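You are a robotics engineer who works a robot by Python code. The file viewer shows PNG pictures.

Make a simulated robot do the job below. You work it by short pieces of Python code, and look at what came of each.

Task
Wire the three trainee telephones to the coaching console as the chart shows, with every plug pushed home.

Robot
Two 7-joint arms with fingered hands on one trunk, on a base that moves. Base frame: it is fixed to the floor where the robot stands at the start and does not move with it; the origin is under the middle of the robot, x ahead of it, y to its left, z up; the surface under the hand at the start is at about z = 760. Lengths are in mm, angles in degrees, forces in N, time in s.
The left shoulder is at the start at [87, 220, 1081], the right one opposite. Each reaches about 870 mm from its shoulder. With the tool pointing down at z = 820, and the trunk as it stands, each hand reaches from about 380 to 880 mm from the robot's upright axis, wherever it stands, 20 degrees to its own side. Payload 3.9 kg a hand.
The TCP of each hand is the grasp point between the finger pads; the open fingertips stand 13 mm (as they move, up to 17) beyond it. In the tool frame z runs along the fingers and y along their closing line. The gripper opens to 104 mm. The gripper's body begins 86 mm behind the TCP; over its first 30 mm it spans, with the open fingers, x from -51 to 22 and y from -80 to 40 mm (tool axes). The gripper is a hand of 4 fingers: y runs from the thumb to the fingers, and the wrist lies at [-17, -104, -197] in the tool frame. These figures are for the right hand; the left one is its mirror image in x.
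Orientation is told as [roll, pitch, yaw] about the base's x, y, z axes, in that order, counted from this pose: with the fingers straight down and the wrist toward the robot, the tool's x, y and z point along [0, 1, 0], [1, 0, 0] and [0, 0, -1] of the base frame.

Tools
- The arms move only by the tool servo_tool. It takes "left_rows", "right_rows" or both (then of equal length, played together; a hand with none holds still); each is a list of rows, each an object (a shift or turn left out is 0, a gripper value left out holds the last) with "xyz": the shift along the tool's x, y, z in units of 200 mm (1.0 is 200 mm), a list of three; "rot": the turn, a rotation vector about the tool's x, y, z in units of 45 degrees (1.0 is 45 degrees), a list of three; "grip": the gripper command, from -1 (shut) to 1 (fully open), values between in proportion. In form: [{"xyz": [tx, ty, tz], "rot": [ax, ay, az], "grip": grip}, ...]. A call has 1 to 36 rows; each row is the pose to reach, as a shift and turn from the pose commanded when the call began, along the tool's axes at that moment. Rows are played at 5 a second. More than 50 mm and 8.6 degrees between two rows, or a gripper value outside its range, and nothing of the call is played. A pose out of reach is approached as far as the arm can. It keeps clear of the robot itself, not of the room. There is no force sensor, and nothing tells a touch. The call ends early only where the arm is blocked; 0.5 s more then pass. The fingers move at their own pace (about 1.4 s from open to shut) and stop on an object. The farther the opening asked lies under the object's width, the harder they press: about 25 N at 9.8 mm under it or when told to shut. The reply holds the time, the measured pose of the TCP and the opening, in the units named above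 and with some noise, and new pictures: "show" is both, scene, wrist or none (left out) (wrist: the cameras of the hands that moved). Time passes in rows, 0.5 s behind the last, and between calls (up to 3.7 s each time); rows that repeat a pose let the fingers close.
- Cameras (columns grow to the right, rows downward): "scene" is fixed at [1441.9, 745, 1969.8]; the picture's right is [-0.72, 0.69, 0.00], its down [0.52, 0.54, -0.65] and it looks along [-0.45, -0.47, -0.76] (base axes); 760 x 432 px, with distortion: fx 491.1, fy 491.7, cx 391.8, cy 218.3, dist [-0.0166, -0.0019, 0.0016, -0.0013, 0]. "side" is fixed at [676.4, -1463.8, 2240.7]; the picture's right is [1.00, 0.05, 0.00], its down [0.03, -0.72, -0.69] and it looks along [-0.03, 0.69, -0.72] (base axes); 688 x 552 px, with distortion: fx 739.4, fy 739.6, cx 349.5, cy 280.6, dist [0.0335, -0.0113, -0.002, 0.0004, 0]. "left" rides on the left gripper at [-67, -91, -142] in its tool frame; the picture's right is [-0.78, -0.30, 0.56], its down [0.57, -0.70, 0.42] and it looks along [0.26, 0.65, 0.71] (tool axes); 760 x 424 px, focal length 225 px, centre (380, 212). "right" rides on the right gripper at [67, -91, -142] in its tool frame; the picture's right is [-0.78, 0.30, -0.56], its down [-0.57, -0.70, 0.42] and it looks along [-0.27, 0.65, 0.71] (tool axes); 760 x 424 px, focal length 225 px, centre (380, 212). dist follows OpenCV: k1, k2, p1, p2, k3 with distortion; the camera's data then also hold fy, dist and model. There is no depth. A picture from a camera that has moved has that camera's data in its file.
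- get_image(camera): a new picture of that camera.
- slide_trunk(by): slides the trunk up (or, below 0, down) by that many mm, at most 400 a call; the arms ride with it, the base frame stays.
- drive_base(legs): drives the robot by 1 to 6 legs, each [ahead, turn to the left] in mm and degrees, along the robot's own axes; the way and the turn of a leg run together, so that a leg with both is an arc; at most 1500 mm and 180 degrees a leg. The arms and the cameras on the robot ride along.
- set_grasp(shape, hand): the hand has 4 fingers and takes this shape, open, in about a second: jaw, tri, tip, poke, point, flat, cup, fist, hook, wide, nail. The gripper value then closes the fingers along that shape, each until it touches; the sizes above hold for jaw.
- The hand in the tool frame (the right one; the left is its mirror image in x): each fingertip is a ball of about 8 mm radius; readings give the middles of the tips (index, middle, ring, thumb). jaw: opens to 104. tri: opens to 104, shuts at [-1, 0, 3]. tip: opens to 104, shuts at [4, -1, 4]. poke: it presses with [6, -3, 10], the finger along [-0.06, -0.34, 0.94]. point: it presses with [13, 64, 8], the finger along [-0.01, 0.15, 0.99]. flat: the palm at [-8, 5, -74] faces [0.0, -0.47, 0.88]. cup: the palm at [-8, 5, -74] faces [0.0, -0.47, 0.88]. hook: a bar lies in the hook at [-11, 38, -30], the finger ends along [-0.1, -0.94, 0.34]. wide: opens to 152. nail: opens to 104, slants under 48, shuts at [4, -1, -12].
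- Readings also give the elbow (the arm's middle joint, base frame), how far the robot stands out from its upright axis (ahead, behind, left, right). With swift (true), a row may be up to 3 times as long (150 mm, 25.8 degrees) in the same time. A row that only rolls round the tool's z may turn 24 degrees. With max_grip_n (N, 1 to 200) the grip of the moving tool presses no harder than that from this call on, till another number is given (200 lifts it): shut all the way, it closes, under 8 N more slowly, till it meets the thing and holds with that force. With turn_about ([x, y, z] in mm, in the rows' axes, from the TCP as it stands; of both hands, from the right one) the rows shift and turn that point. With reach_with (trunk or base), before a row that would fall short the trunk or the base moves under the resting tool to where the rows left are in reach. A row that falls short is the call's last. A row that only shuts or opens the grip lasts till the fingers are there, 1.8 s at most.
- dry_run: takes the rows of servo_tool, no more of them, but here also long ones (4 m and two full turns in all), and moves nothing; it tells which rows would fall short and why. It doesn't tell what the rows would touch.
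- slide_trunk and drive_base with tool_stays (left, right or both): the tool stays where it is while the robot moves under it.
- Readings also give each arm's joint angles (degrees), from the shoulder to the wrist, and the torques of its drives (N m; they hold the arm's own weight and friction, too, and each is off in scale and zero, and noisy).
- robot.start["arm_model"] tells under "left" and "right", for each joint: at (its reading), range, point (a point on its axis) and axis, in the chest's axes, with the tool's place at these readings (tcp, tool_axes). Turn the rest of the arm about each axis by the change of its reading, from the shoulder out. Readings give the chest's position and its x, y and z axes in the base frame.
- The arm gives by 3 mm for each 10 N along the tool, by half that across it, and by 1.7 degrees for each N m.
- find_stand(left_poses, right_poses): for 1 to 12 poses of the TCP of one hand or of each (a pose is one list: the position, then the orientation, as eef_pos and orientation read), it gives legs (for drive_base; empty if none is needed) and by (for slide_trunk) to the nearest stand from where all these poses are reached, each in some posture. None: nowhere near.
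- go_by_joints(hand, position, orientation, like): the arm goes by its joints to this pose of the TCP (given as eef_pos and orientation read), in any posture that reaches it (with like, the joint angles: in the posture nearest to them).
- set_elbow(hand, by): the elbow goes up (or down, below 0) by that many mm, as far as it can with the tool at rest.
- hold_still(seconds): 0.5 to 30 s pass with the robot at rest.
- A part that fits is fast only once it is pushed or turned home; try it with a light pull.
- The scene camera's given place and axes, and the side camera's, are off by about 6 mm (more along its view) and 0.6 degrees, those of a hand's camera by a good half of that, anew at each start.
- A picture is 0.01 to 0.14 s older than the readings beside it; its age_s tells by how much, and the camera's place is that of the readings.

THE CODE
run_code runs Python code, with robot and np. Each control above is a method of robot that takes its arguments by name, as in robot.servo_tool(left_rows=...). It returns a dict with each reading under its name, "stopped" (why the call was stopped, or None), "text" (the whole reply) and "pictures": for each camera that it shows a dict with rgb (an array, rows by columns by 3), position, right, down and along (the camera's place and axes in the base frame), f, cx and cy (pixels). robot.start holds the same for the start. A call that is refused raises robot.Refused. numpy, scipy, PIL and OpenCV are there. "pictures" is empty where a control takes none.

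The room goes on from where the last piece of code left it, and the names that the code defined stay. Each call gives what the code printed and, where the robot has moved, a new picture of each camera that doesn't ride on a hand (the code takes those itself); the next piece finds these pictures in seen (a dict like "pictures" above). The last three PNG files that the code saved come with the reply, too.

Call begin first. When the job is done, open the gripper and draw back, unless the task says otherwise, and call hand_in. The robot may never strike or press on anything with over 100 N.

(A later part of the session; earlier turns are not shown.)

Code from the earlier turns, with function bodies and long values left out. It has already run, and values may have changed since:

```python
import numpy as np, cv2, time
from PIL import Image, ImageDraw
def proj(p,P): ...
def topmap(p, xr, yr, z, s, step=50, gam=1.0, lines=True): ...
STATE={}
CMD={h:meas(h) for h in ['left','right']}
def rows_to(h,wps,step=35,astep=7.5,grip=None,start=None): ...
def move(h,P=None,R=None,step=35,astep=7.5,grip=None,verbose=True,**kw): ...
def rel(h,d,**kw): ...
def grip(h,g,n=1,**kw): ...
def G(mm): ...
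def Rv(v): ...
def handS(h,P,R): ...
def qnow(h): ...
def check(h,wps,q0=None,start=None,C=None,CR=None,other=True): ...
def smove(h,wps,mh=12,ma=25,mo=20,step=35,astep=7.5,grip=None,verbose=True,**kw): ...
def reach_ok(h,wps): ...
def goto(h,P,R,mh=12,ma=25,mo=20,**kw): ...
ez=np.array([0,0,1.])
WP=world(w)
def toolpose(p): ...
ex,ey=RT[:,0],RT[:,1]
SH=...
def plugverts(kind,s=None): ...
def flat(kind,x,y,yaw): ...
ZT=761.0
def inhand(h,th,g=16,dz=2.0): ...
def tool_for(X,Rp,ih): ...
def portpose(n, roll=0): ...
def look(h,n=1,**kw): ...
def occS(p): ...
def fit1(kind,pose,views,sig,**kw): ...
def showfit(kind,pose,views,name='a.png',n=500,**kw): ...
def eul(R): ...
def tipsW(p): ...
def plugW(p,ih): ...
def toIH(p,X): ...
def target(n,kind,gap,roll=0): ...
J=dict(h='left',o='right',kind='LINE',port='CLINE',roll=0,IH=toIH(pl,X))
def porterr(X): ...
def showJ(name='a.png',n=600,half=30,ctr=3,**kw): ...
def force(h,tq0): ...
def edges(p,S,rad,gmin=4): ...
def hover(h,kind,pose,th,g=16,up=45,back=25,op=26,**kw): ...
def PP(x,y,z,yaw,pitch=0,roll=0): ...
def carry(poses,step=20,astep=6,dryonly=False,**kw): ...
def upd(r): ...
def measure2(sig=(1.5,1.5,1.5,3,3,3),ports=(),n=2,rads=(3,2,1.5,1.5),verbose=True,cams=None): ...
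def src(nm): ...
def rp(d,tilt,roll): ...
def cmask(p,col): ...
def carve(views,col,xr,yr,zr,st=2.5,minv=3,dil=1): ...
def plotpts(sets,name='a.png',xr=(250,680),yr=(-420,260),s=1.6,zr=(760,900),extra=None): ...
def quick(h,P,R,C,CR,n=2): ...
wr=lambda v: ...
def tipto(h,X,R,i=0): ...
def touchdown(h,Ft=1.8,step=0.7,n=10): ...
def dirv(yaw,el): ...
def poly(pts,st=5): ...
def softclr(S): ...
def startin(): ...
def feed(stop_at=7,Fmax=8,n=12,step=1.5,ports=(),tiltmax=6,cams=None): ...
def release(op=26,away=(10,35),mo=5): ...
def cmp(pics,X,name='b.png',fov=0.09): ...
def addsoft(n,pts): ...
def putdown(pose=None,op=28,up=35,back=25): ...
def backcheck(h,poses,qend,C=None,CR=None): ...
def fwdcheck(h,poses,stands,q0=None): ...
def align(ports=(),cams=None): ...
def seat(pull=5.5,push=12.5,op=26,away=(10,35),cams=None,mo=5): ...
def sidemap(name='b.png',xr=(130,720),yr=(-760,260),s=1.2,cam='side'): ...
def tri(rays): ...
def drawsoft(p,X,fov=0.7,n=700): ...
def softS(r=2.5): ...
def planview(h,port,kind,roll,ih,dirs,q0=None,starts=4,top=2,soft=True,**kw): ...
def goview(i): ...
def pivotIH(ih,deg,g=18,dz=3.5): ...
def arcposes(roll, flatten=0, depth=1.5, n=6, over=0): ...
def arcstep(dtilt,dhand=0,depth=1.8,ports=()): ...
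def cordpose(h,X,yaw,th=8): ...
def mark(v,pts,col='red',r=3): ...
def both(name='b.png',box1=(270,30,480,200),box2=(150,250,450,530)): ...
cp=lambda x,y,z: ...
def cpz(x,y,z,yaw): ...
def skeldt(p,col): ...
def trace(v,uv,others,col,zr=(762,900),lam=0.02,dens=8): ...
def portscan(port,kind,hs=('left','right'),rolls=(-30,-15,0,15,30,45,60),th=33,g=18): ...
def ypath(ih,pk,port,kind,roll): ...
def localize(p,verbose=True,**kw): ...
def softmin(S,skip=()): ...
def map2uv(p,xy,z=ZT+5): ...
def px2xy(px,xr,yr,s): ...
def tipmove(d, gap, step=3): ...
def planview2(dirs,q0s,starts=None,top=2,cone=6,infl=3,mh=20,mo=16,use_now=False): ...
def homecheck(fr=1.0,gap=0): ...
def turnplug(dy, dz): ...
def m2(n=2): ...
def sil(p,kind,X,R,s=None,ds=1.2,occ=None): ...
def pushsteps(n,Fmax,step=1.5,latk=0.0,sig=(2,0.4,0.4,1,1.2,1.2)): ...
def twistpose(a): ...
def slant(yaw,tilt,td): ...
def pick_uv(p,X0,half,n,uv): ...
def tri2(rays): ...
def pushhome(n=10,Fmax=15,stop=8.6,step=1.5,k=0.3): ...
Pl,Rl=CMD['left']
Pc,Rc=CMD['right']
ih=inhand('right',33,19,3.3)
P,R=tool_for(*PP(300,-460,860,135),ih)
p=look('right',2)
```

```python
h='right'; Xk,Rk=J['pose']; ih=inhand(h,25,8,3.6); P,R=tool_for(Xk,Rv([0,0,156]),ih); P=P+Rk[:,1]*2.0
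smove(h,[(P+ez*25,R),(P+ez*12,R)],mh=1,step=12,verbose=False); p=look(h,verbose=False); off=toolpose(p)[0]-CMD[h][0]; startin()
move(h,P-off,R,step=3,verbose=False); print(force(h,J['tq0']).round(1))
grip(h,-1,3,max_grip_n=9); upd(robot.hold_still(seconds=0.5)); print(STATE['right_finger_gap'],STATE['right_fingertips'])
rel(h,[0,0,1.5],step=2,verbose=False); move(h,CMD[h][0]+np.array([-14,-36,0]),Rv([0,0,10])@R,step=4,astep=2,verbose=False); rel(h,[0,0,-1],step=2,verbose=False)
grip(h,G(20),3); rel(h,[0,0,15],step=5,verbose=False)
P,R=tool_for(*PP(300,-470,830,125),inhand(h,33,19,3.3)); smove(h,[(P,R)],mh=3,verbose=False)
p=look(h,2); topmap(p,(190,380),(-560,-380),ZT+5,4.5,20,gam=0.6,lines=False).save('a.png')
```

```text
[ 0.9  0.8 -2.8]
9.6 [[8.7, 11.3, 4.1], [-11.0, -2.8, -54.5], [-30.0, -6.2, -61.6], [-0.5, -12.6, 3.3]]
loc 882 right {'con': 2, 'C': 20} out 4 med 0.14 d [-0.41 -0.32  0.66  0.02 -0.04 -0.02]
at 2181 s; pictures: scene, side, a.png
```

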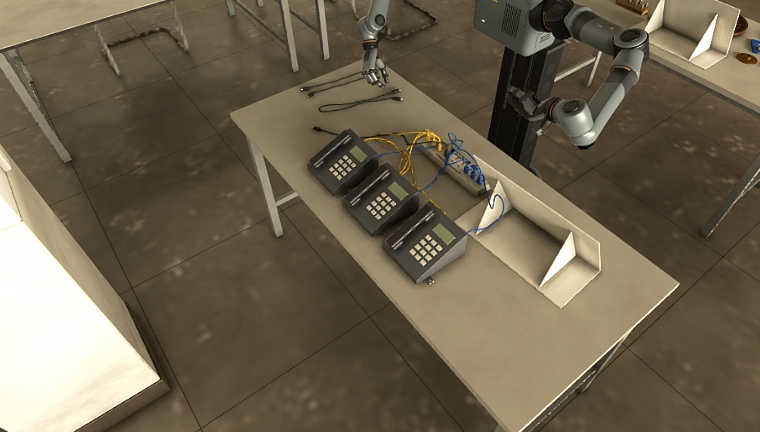

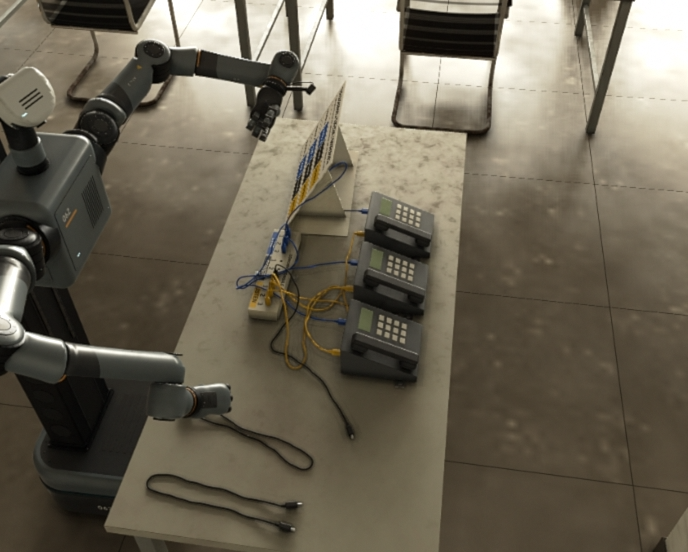

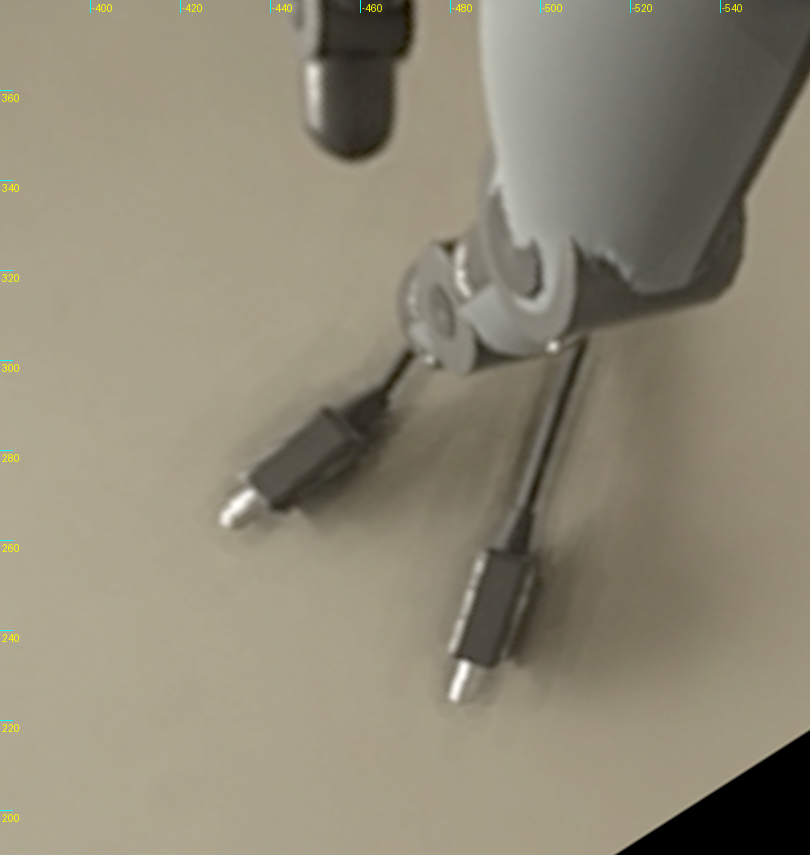

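```python
def grasp2(th,g,Ft=3.2,force_=14,lift=20,settle=3,dz0=4.6):
    h=J['h'];kind=J['kind']; X,Rp=J['pose']; yaw=np.degrees(np.arctan2(Rp[1,0],Rp[0,0])); pose=(np.r_[X[:2],ZT+SH[kind]['H']/2],Rv([0,0,yaw]))
    P,R=tool_for(*pose,inhand(h,th,g,dz0))
    smove(h,[(P+ez*25,R),(P+ez*10,R)],mh=1,mo=10,step=12,verbose=False)
    p=look(h,verbose=False); off=toolpose(p)[0]-CMD[h][0]; tq0=np.array(STATE[h+'_joint torques'])
    move(h,P-off,R,step=3,verbose=False); d=0
    for k in range(7):
        F=force(h,tq0)
        if -F[2]>Ft-0.6: break
        s=float(np.clip((Ft+F[2])*0.25,0.4,0.8)); move(h,CMD[h][0]-ez*s,R,step=1,verbose=False); d+=s
    print('down %.1f'%d,'F',force(h,tq0).round(1))
    grip(h,-1,3,max_grip_n=force_); upd(robot.hold_still(seconds=1.0)); p=look(h,verbose=False); tw=tipsW(p)
    print('closed',STATE[h+'_finger_gap'],np.array(STATE[h+'_fingertips'])[[0,3]].ravel(),'tips z',[round(t[2],1) for t in tw],'F',force(h,tq0).round(1))
    rel(h,[0,0,lift],step=5,verbose=False); upd(robot.hold_still(seconds=settle))
    J['IH']=inhand(h,th,g-0.5,3.7); p=look(h,2,verbose=False)
    X=fit1(kind,plugW(p,J['IH']),[p],(3,1.5,0.8,3,3,8),rads=(5,4,3,2,1.5,1.5)); J['IH']=toIH(p,X); J['X']=X; J['vs']=[p]
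    print('held',STATE[h+'_finger_gap'],np.array(STATE[h+'_fingertips'])[[0,3]].ravel(),'tips in plug',[(X[1].T@(t-X[0])).round(1) for t in tipsW(p)],eul(X[1]))
    showfit(kind,X,[p],'a.png',n=500,half=35,gam=0.6,up=X[1][:,0]*0.3+ez)
hover('right','POWER',flat('POWER',270,-437.5,130),33,19,op=17)
```

```text
loc 883 right {'con': 1, 'C': 22} out 3 med 0.08 d [ 0.34 -0.48  0.45 -0.01 -0.08  0.01]
fit POWER [(883, 44, 76)] dx [-0.61  0.57 -0.01 -0.2   0.06 -2.51] sd [0.25 0.16 0.3  0.94 0.98 0.73] {}
plug [ 270.36 -438.01  766.27] [ -0.2    0.05 127.49] q [  82.1   90.  -114.8  115.1  139.8  -22.4  -17.6]
at 2182 s; pictures: scene, side, a.png
```

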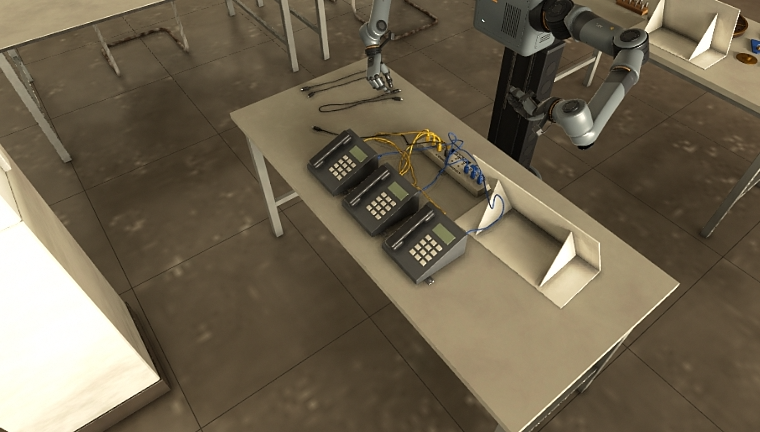

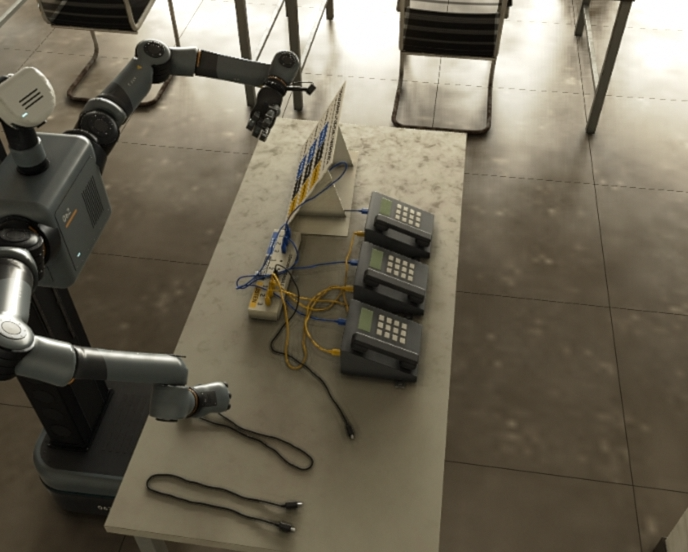

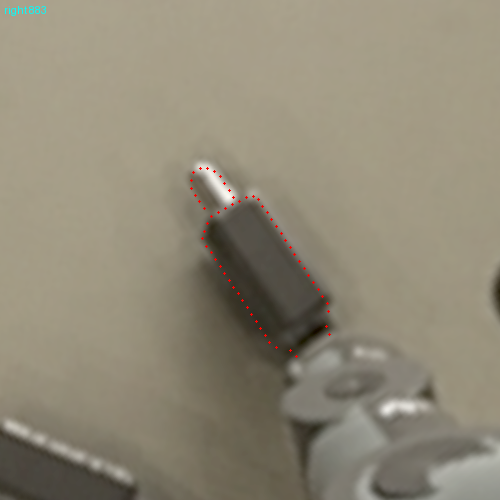

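```python
grasp2(33,19.5)
```

```text
down 2.1 F [ 0.2  0.1 -3.8]
closed 8.7 [  7.6   9.8   3.6  -1.5 -11.9   2. ] tips z [np.float64(770.3), np.float64(770.6)] F [ 0.9 -0.3 -2.5]
fit POWER [(886, 53, 71)] dx [-0.07  0.27  0.12 -1.34  0.01  5.29] sd [0.2  0.32 0.76 1.97 2.39 1.03] {}
held 8.2 [  7.6   9.8   3.6  -0.3 -13.    2.1] tips in plug [array([-20.4, -11.6,   3.7]), array([-17.6,  12.4,   5.3])] [ -1.36   0.24 132.8 ]
at 2194 s; pictures: scene, side, a.png
```

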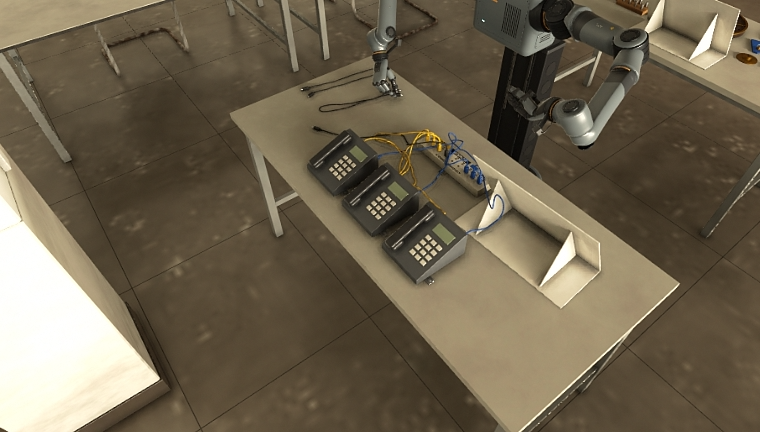

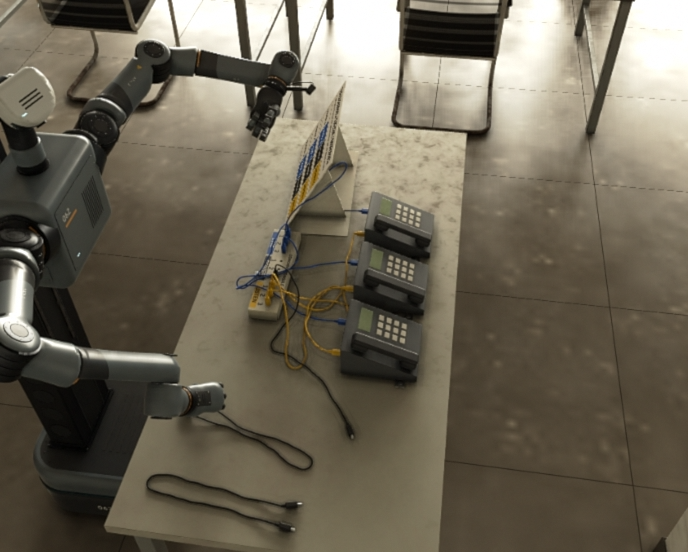

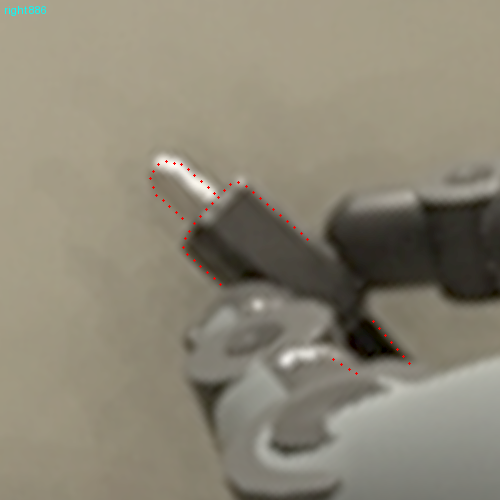

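```python
J.update(port='POWER2',roll=-28); Xp,Rp=portpose('POWER2',-28)
addsoft('K2',[(413,-59,829),(416,-60,848),(433,-70,860),(460,-100,860),(478,-140,848),(478,-180,828),(458,-225,795),(428,-275,764),(440,-305,764),(560,-370,764),(630,-510,764)])
path=[PP(290,-420,880,120),PP(350,-270,940,100,0),PP(400,-110,950,95,10),PP(415,0,955,105,30),PP(412,-10,950,135,60),(Xp+ez*140,Rp)]; carry(path,dryonly=True)
carry(path,step=16,astep=5,verbose=False); print(STATE['right_finger_gap'],STATE['right_fingertips'],qnow('right'))
p=look('right',2); J['vs']=[p]; J['X']=plugW(p,J['IH']); showJ(n=400)
X0=Xp+ez*5; Image.fromarray(drawsoft(p,X0,0.3,700)).save('b.png')
```

```text
{'hand': (38.9, 0, 'table'), 'arm': (197.5, 9, 'table'), 'marg': 2, 'ikerr': np.float64(0.2), 'other': 56, 'self': 108, 'q': array([ 129.,   -8., -124.,   98.,   42.,  -78.,  105.])} True
7.7 [[7.6, 9.8, 3.6], [-12.2, -2.3, -57.3], [-30.0, -4.1, -63.6], [-0.3, -13.4, 2.9]] [ 113.1   -1.3 -117.1   96.6   29.3  -87.4   93.4]
loc 887 right {'con': 20, 'A': 18, 'B': 20, 'C': 22} out 6 med 0.10 d [-0.09 -0.4   0.27 -0.01  0.02  0.03]
at 2206 s; pictures: scene, side, a.png, b.png
```

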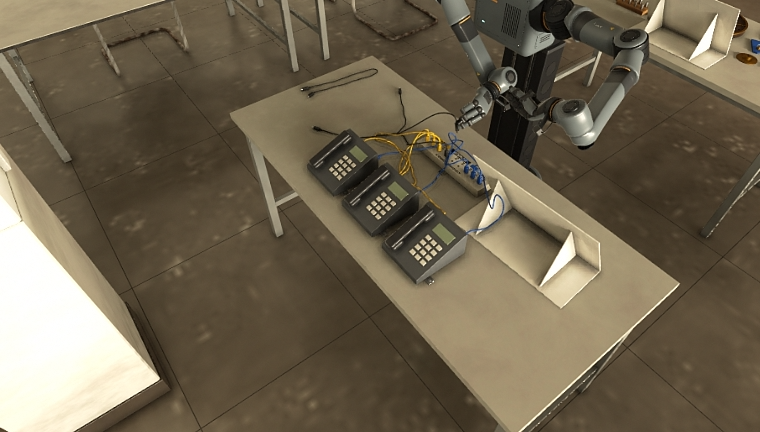

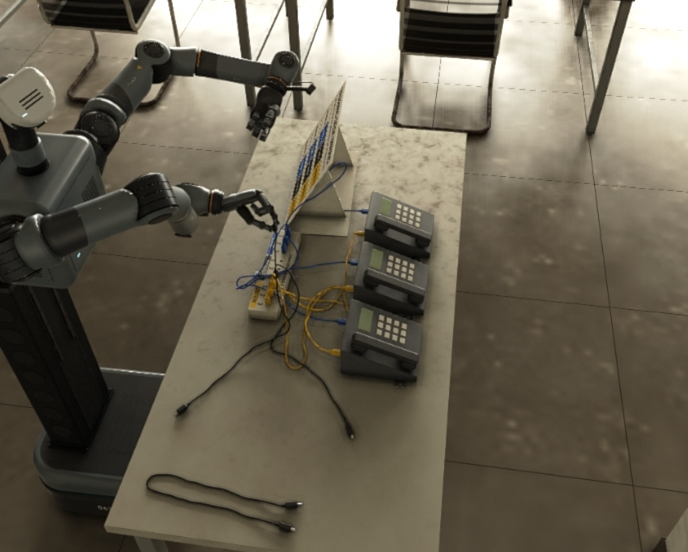

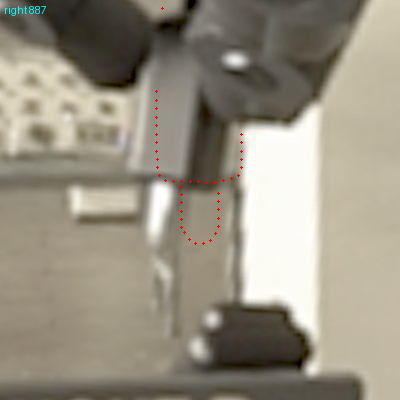

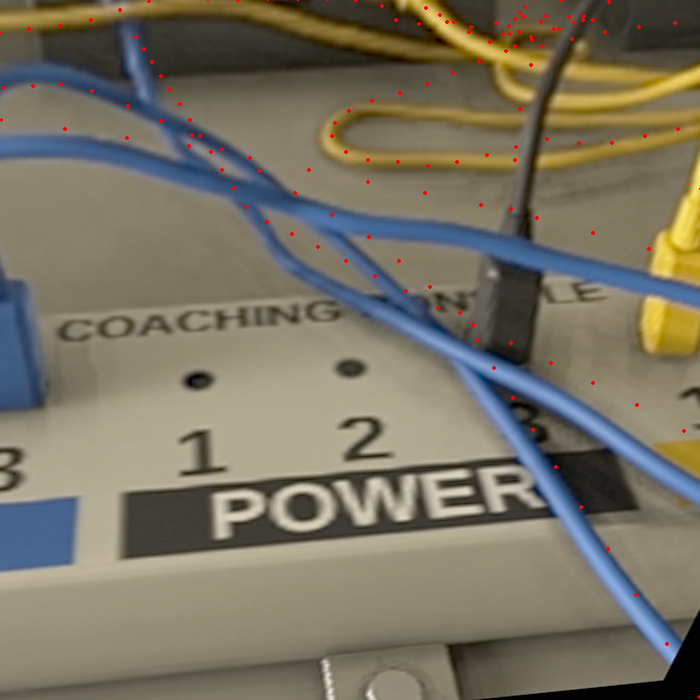

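```python
carry([target('POWER2','POWER',80,-28),target('POWER2','POWER',42,-28)],step=12,mh=5,mo=8,verbose=False)
addsoft('K1',[(418,-27,880),(430,-45,905),(445,-100,905),(450,-170,875),(440,-240,815),(420,-290,770),(300,-370,764),(230,-480,764)])
ihsave=J['IH']
VW=planview2([(-5,33),(60,28),(100,25)],[[65,38,-86,42,-12,80,-85],[58,77,-102,93,35,76,-6],[75,48,-116,55,0,67,8],[24,79,-48,94,145,-93,88]],top=3)
```

```text
0 (-5, 33) cost 4.99 pen 0.0 L 251 yaw -0 el 33 sep 138 [ 514. -168.  930.] [55, 32, -61, 30, -34, 95, -87] (53.0, 'chart') (16, 'K1', 26)
  1 (-5, 33) cost 5.04 pen 0.0 L 271 yaw 0 el 37 sep 134 [ 570. -180.  886.] [61, 42, -77, 47, -36, 63, -72] (42.7, 'phC') (15, 'Y1', 4)
  2 (-5, 33) cost 5.22 pen 0.0 L 275 yaw -0 el 38 sep 133 [ 580. -178.  879.] [61, 44, -62, 67, 119, -58, 137] (30.9, 'phC') (16, 'Y1', 4)
  3 (60, 28) cost 5.48 pen 0.0 L 198 yaw 36 el 39 sep 115 [ 528. -104.  855.] [72, 42, -105, 40, -11, 82, 8] (45.3, 'chart') (16, 'K2', 4)
  4 (60, 28) cost 5.50 pen 0.0 L 190 yaw 37 el 39 sep 114 [538. -90. 818.] [75, 46, -109, 50, -20, 66, 10] (20.9, 'bBLISTEN') (16, 'Y2', 8)
  5 (60, 28) cost 5.52 pen 0.0 L 268 yaw 89 el 29 sep 75 [271. 116. 876.] [53, 87, -101, 76, -29, 92, -128] (42.7, 'chart') (114, 'B1', 36)
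  6 (100, 25) cost 4.51 pen 0.0 L 148 yaw 105 el 24 sep 61 [500. -14. 920.] [47, 77, -90, 95, 48, 59, -26] (26.9, 'bLINE1') (27, 'B1', 36)
  7 (100, 25) cost 4.67 pen 0.0 L 175 yaw 96 el 31 sep 70 [487. -22. 946.] [73, 80, -118, 98, 47, 64, -39] (27.8, 'bLINE1') (29, 'B1', 36)
  8 (100, 25) cost 4.82 pen 0.0 L 220 yaw 94 el 27 sep 71 [261.  59. 873.] [37, 84, -84, 82, -27, 90, -116] (37.8, 'chart') (68, 'B1', 36)
at 2208 s; pictures: scene, side
```

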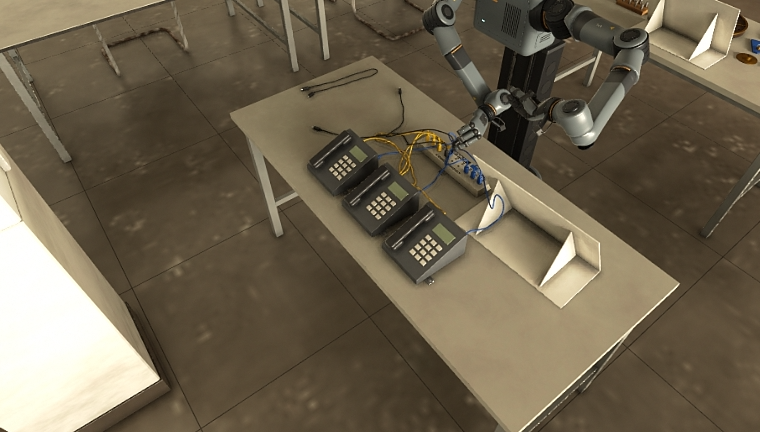

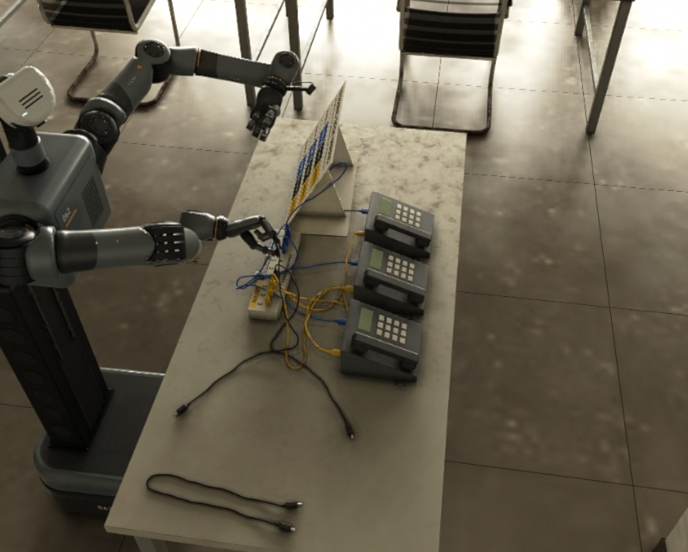

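```python
P3,R3,_=VW[6]; w=[(P3+np.array([-30,-20,110]),R3),(P3+ez*40,R3),(P3,R3)]; c=check('left',w); print(c,reach_ok('left',w),min(softmin(handS('left',*x)) for x in rows_to('left',w,20,5)))
smove('left',w,mh=15,mo=10,verbose=False)
tips=np.array(STATE['right_fingertips'])[[0,3]].mean(0); cp=J['IH'][1].T@(tips-J['IH'][0]); J['IH']=pivotIH(ihsave,-13,-cp[0],cp[2])
measure2(sig=(2,2,2,6,8,6),rads=(6,5,4,3,2,1.5,1.5),n=3); showJ(half=36,ctr=0)
```

```text
{'hand': (26.9, 36, 'bLINE1'), 'arm': (68.8, 9, 'chart'), 'marg': 9, 'ikerr': np.float64(0.0), 'other': 12, 'self': 282, 'q': array([ 44.,  77., -87.,  95.,  46.,  58., -25.])} True (27, 'B1', 36)
loc 888 right {'con': 16, 'A': 11, 'B': 4, 'C': 4} out 6 med 0.15 d [-0.15 -0.86  0.44 -0.01  0.04 -0.02]
loc 889 left {'con': 6, 'B': 5, 'C': 10} out 4 med 0.15 d [ 0.47  0.21  0.14 -0.01 -0.06 -0.  ]
fit POWER [(888, 23, 38), (889, 31, 89)] dx [ 0.45 -0.56 -0.13 -1.49 -3.37 -1.6 ] sd [0.11 0.1  0.13 2.89 0.53 0.41] {}
   TIP (in, y, z) [-42.    -0.44   7.61] ANG [ -1.4  -16.44  -1.71] thumb [-0.2, -12.8, 2.9]
at 2213 s; pictures: scene, side, a.png
```

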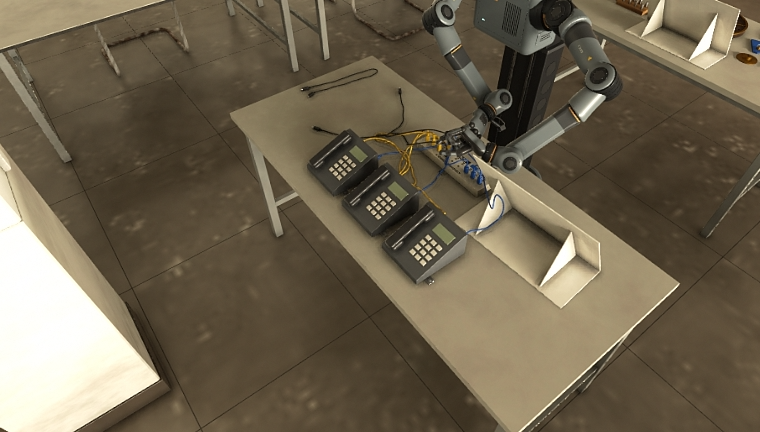

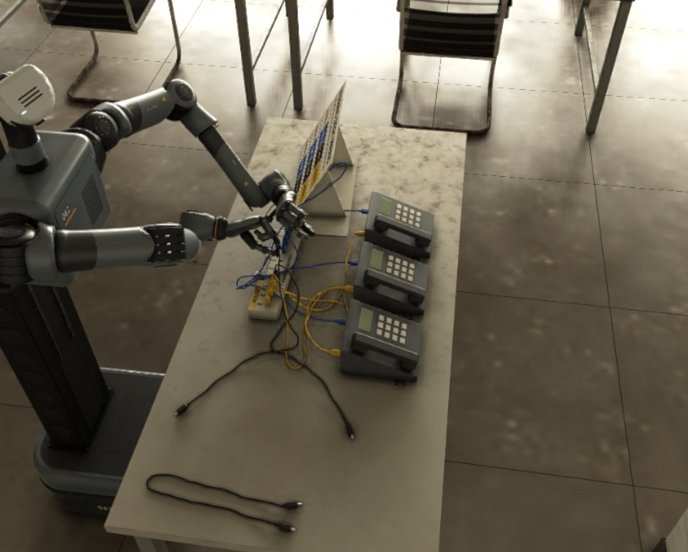

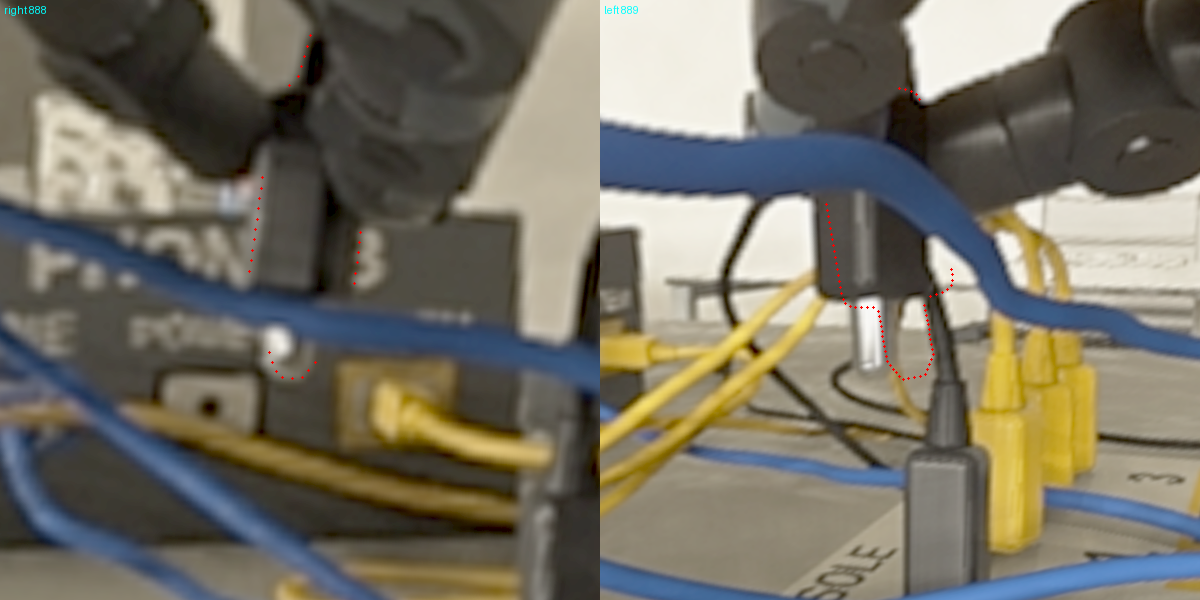

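```python
def fscore(kind,X,vs):
    tot=0
    for p in vs:
        S=sil(p,kind,X[0],X[1],SH[kind],occ=occS(p))
        if len(S)<3: continue
        Vs=[X[0]+v@X[1].T for v in plugverts(kind,SH[kind])]; uv=proj(p,np.array([Vs[a[0]][a[1]]*(1-a[3])+Vs[a[0]][a[2]]*a[3] for a in S]))
        e,n,wt=edges(p,S,1.5); r=((uv-e)*n).sum(1); tot+=(np.minimum(wt,1)*np.exp(-(r/0.5)**2)).sum()
    return tot
def multifit(X,vs,ps=(-12,-6,0,6,12),ys=(-7,0,7),g=19,sig=(1.5,1.2,1.2,4,4,4)):
    kind=J['kind']; out=[]; c=X[0]-X[1][:,0]*g
    for a in ps:
        for b in ys:
            R=X[1]@Rv([0,a,b]); Y=fit1(kind,(c+R[:,0]*g,R),vs,sig,rads=(3,2,1.5,1.25),verbose=False); out.append((fscore(kind,Y,vs),Y))
    out.sort(key=lambda o:-o[0])
    for s,Y in out[:4]: print('  score %.1f'%s,*[np.round(v,1) for v in porterr(Y)])
    Y=out[0][1]; J['X']=Y; J['vs']=vs; J['IH']=toIH(vs[0],Y); return Y
multifit(J['X'],J['vs']); showJ(half=36,ctr=0)
```

```text
score 69.3 [-41.8  -2.2   2.8] [-2.2 -8.7 -4.8]
  score 60.3 [-41.6  -1.5   4.1] [ -3.1 -12.7  -2.9]
  score 59.9 [-41.6  -1.5   4.2] [ -2.8 -13.   -2.9]
  score 58.8 [-41.6  -1.7   4.4] [ -2.1 -13.3  -3.1]
at 2213 s; pictures: a.png
```

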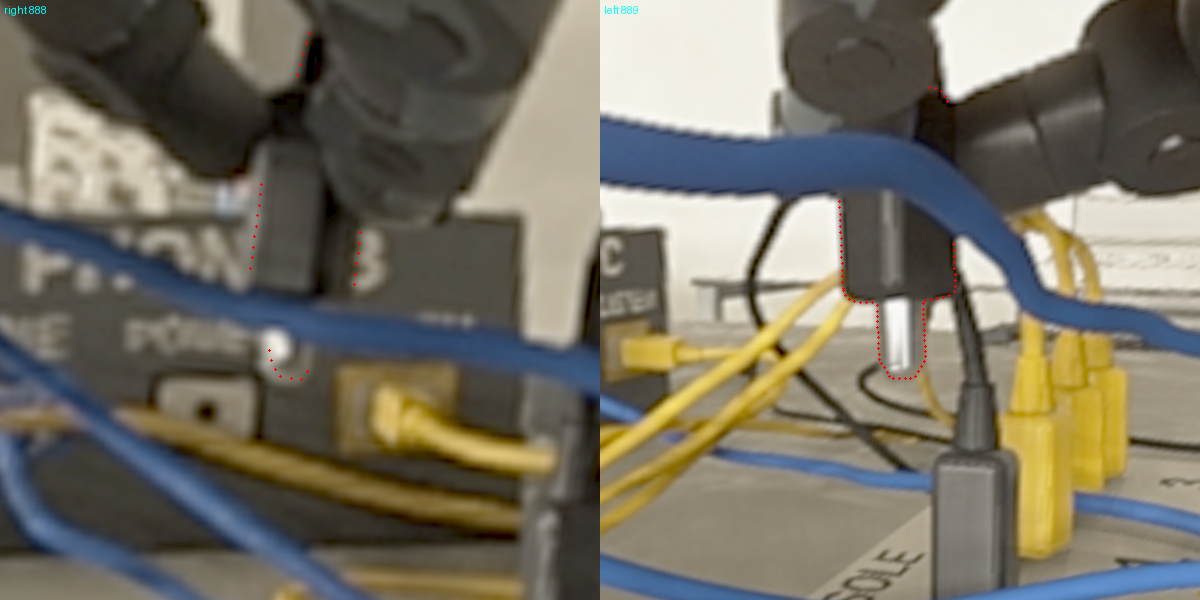

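```python
for fr in (1,0.7,0.5): homecheck(fr)
```

```text
1 {'hand': (3.8, 37, 'table'), 'arm': (82.2, 9, 'table'), 'marg': 7, 'ikerr': np.float64(0.0), 'other': 24, 'self': 128, 'q': array([  83.,  -16., -129.,   67.,   13.,  -89.,   84.])} body (3.8, 10, 'table') fingers (9.3, 8, 'console') (35, 'B1', 1)
0.7 {'hand': (9.2, 8, 'console'), 'arm': (88.0, 9, 'table'), 'marg': 9, 'ikerr': np.float64(0.0), 'other': 24, 'self': 130, 'q': array([  83.,  -14., -127.,   69.,   12.,  -89.,   86.])} body (10.7, 10, 'table') fingers (9.2, 8, 'console') (34, 'B1', 1)
0.5 {'hand': (8.4, 8, 'pPOWER3'), 'arm': (91.7, 9, 'table'), 'marg': 10, 'ikerr': np.float64(0.0), 'other': 23, 'self': 131, 'q': array([  83.,  -13., -126.,   71.,   12.,  -88.,   87.])} body (15.3, 10, 'table') fingers (8.4, 8, 'pPOWER3') (33, 'B1', 0)
at 2213 s; pictures: none, as the robot has not moved
```

```python
turnplug(1,4.5); m2(); tipmove(0*ey,20); m2(); tipmove(0*ey,8); m2(); tipmove(0*ey,2.5); m2(3); showJ(half=30,ctr=3); homecheck(0)
```

```text
turn clr (18.3, 8, 'bPOWER3') 11
   TIP (in, y, z) [-41.21  -2.96   3.78] ANG [-2.3  -7.43 -1.08] thumb [-0.2, -12.8, 2.9]
   clr (9.9, 8, 'bPOWER3') 19
   TIP (in, y, z) [-20.04   0.25   1.69] ANG [ -1.09 -11.35  -0.5 ] thumb [-0.4, -12.3, 2.8]
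   clr (8.9, 8, 'bPOWER3') 26
   TIP (in, y, z) [-7.91 -0.44  0.18] ANG [ -0.19 -12.21  -0.05] thumb [-0.4, -12.3, 2.8]
   clr (6.3, 8, 'pPOWER3') 31
   TIP (in, y, z) [-2.97 -0.1   0.54] ANG [  0.44 -14.74   0.68] thumb [-0.4, -12.3, 2.8]
0 {'hand': (5.0, 8, 'pPOWER3'), 'arm': (98.3, 9, 'table'), 'marg': 18, 'ikerr': np.float64(0.2), 'other': 33, 'self': 127, 'q': array([  63.,   -5., -106.,   67.,  -13.,  -84.,   68.])} body (29.2, 10, 'table') fingers (5.0, 8, 'pPOWER3') (25, 'B1', 0)
at 2220 s; pictures: scene, side, a.png
```

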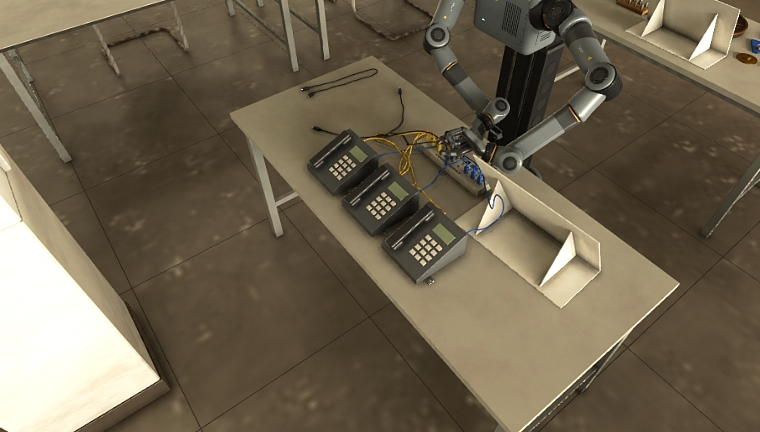

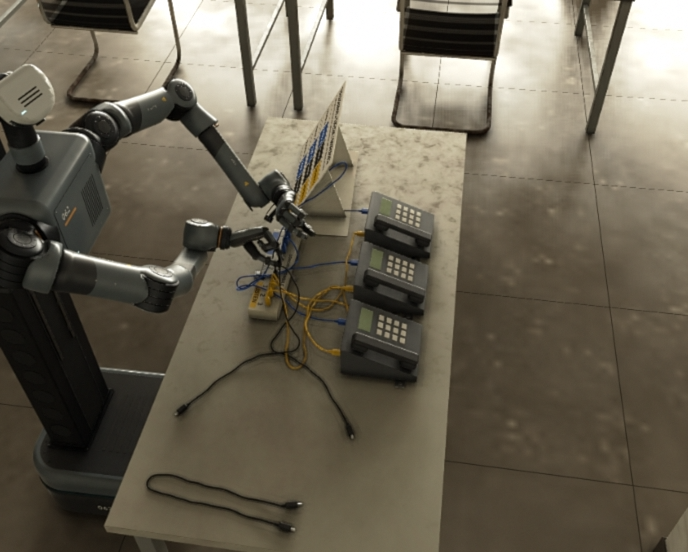

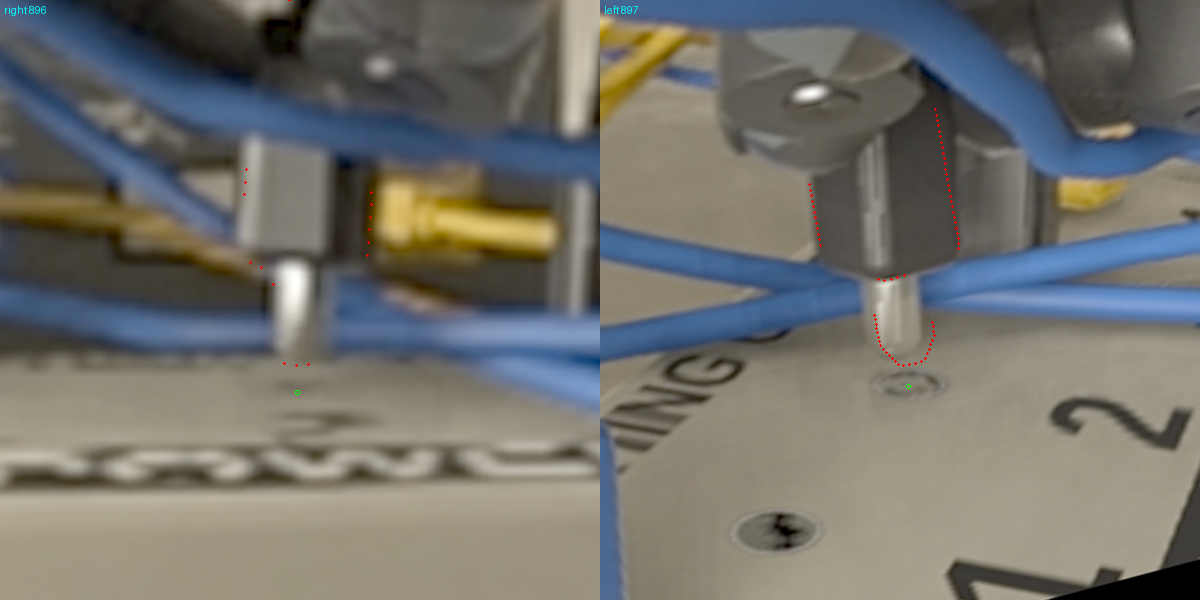

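```python
import inspect
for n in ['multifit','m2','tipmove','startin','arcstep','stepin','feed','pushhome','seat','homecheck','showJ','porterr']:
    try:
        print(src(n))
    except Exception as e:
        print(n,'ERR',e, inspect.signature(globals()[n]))
```

```text
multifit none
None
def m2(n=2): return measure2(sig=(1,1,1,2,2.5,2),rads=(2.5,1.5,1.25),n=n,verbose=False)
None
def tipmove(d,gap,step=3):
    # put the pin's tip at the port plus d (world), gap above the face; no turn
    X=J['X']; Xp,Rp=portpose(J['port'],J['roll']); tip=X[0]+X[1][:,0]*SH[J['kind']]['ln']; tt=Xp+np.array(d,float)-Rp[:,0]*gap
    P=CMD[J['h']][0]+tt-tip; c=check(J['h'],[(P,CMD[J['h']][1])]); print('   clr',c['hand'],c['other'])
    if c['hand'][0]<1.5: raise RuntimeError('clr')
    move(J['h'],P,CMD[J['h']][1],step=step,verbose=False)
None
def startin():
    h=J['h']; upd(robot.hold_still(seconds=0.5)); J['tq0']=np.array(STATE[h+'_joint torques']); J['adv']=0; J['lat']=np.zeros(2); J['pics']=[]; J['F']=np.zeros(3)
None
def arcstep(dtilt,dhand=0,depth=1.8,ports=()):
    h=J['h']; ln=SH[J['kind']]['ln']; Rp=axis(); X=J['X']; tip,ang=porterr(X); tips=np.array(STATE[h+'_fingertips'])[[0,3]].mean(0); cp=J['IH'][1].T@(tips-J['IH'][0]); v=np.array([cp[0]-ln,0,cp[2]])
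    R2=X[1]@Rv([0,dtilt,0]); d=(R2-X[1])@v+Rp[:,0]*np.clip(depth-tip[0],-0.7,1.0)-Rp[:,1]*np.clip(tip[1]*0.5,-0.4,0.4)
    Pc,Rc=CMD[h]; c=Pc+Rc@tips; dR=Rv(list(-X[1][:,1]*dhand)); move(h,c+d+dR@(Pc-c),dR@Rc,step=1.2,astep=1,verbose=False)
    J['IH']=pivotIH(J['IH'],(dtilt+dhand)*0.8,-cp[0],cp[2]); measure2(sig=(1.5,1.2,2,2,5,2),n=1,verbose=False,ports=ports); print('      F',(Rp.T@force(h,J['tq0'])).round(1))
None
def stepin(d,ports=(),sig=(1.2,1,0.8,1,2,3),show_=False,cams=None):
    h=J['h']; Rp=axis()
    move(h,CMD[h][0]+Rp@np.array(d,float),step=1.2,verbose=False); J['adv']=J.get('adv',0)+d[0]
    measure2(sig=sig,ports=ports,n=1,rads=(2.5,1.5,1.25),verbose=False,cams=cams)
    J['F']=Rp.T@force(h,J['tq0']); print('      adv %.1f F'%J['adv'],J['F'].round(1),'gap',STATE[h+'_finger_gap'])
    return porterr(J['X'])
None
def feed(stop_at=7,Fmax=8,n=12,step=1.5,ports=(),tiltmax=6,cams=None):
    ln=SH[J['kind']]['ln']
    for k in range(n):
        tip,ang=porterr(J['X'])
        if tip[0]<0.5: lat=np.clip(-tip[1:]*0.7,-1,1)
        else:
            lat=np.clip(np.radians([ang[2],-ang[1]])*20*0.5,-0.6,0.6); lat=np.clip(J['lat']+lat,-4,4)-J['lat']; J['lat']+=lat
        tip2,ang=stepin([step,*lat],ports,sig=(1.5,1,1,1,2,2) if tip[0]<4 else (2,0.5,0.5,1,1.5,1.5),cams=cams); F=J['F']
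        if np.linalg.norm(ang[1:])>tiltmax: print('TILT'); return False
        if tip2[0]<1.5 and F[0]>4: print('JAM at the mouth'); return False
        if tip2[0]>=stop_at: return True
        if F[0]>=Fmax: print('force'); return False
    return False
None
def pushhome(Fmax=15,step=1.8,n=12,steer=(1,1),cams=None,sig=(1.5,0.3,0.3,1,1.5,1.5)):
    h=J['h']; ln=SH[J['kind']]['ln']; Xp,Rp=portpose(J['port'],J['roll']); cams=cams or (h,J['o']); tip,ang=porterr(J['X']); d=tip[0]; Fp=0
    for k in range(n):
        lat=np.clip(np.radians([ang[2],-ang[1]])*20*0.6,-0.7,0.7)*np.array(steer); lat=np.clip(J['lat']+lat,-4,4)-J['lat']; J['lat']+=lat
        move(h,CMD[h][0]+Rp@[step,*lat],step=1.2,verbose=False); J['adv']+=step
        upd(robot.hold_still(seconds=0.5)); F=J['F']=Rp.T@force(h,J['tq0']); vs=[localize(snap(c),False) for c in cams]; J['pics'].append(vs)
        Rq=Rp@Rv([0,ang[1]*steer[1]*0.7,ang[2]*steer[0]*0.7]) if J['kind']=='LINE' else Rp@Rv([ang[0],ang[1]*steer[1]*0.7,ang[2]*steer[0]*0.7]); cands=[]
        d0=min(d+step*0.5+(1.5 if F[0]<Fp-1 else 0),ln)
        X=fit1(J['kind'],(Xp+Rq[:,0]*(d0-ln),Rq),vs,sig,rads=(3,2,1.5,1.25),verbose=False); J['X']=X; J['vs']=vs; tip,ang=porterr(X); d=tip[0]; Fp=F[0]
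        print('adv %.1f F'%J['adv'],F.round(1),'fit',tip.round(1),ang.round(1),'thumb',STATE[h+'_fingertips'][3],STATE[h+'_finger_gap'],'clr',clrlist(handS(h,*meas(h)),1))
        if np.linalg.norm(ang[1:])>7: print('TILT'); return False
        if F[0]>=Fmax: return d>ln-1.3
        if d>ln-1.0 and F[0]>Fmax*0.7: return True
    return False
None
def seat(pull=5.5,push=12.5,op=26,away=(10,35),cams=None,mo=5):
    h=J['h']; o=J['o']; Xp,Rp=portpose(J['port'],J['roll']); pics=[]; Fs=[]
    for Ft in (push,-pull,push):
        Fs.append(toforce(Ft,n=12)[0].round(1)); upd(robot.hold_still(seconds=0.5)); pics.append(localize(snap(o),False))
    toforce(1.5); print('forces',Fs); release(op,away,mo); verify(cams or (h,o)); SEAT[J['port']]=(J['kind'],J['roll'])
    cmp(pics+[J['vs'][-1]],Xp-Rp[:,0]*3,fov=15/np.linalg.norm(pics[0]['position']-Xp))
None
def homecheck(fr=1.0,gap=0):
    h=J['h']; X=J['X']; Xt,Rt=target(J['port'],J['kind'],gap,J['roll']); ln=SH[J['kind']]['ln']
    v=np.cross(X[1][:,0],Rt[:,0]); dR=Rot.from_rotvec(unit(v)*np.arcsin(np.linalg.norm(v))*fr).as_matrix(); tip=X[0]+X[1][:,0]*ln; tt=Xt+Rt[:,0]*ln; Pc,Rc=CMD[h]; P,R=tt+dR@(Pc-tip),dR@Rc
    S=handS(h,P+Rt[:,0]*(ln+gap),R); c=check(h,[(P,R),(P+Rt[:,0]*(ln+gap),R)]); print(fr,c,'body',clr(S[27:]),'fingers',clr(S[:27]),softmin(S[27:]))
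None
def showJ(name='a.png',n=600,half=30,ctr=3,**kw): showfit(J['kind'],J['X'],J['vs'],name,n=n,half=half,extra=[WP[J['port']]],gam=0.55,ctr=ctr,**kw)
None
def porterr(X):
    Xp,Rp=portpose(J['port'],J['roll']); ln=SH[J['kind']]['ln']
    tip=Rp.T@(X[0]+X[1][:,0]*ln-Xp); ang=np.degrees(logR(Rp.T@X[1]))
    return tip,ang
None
at 2220 s; pictures: none, as the robot has not moved
```

```python
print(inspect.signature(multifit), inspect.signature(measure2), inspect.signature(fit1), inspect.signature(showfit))
m2()
print(porterr(J['X']))
r=multifit(J['X'],J['vs'])
print(type(r))
```

```text
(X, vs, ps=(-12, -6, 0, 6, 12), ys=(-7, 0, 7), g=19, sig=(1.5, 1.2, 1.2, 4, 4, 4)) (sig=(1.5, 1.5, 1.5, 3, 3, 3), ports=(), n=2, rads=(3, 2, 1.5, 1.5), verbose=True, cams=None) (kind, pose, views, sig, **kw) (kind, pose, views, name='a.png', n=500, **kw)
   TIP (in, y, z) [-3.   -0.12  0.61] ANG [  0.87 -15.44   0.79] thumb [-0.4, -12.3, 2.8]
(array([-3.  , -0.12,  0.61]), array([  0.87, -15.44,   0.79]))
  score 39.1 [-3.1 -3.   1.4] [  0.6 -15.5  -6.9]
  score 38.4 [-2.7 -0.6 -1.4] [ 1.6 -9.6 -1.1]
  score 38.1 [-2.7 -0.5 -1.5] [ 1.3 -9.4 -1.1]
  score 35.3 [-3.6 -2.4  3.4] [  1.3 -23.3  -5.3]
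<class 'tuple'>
at 2221 s; pictures: scene, side
```

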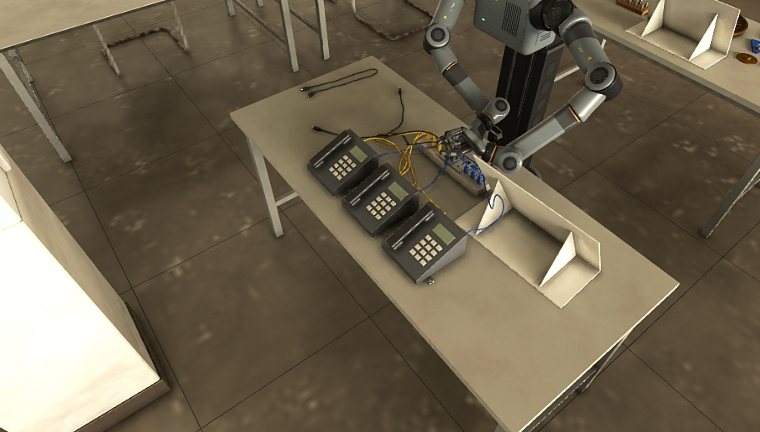

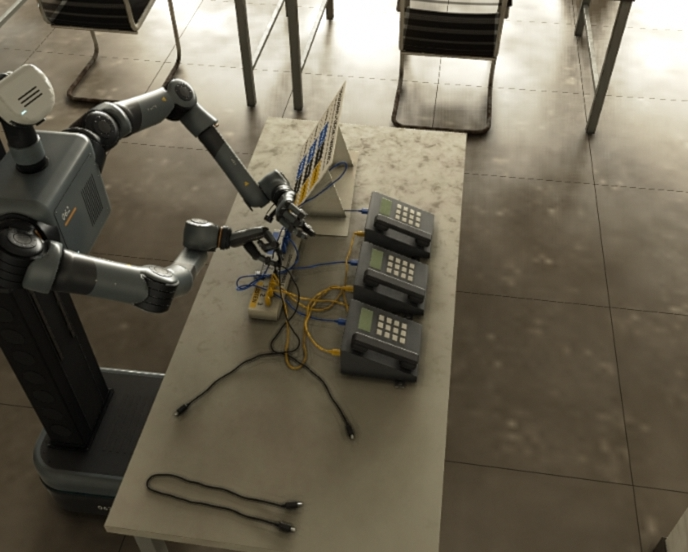

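```python
print([type(x) for x in r], [np.shape(x) for x in r])
Xp,Rp=portpose(J['port'],J['roll']); ln=SH['POWER']['ln']
def mkX(tip,ang):
    Xp,Rp=portpose(J['port'],J['roll']); R=Rp@Rv(list(ang)); return (Xp+Rp@np.array(tip,float)-R[:,0]*SH[J['kind']]['ln'],R)
XA=mkX([-2.7,-0.6,-1.4],[1.6,-9.6,-1.1])
showfit('POWER',XA,J['vs'],'a.png',n=600,half=26,extra=[WP['POWER2']],gam=0.55,ctr=3)
showJ('b.png',half=26)
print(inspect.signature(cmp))
cmp(J['vs'],Xp-Rp[:,0]*12,fov=26/np.linalg.norm(J['vs'][0]['position']-Xp),name='c.png')
```

```text
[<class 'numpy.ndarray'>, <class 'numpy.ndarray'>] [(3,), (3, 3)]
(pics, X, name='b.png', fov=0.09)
at 2221 s; pictures: a.png, b.png, c.png
```

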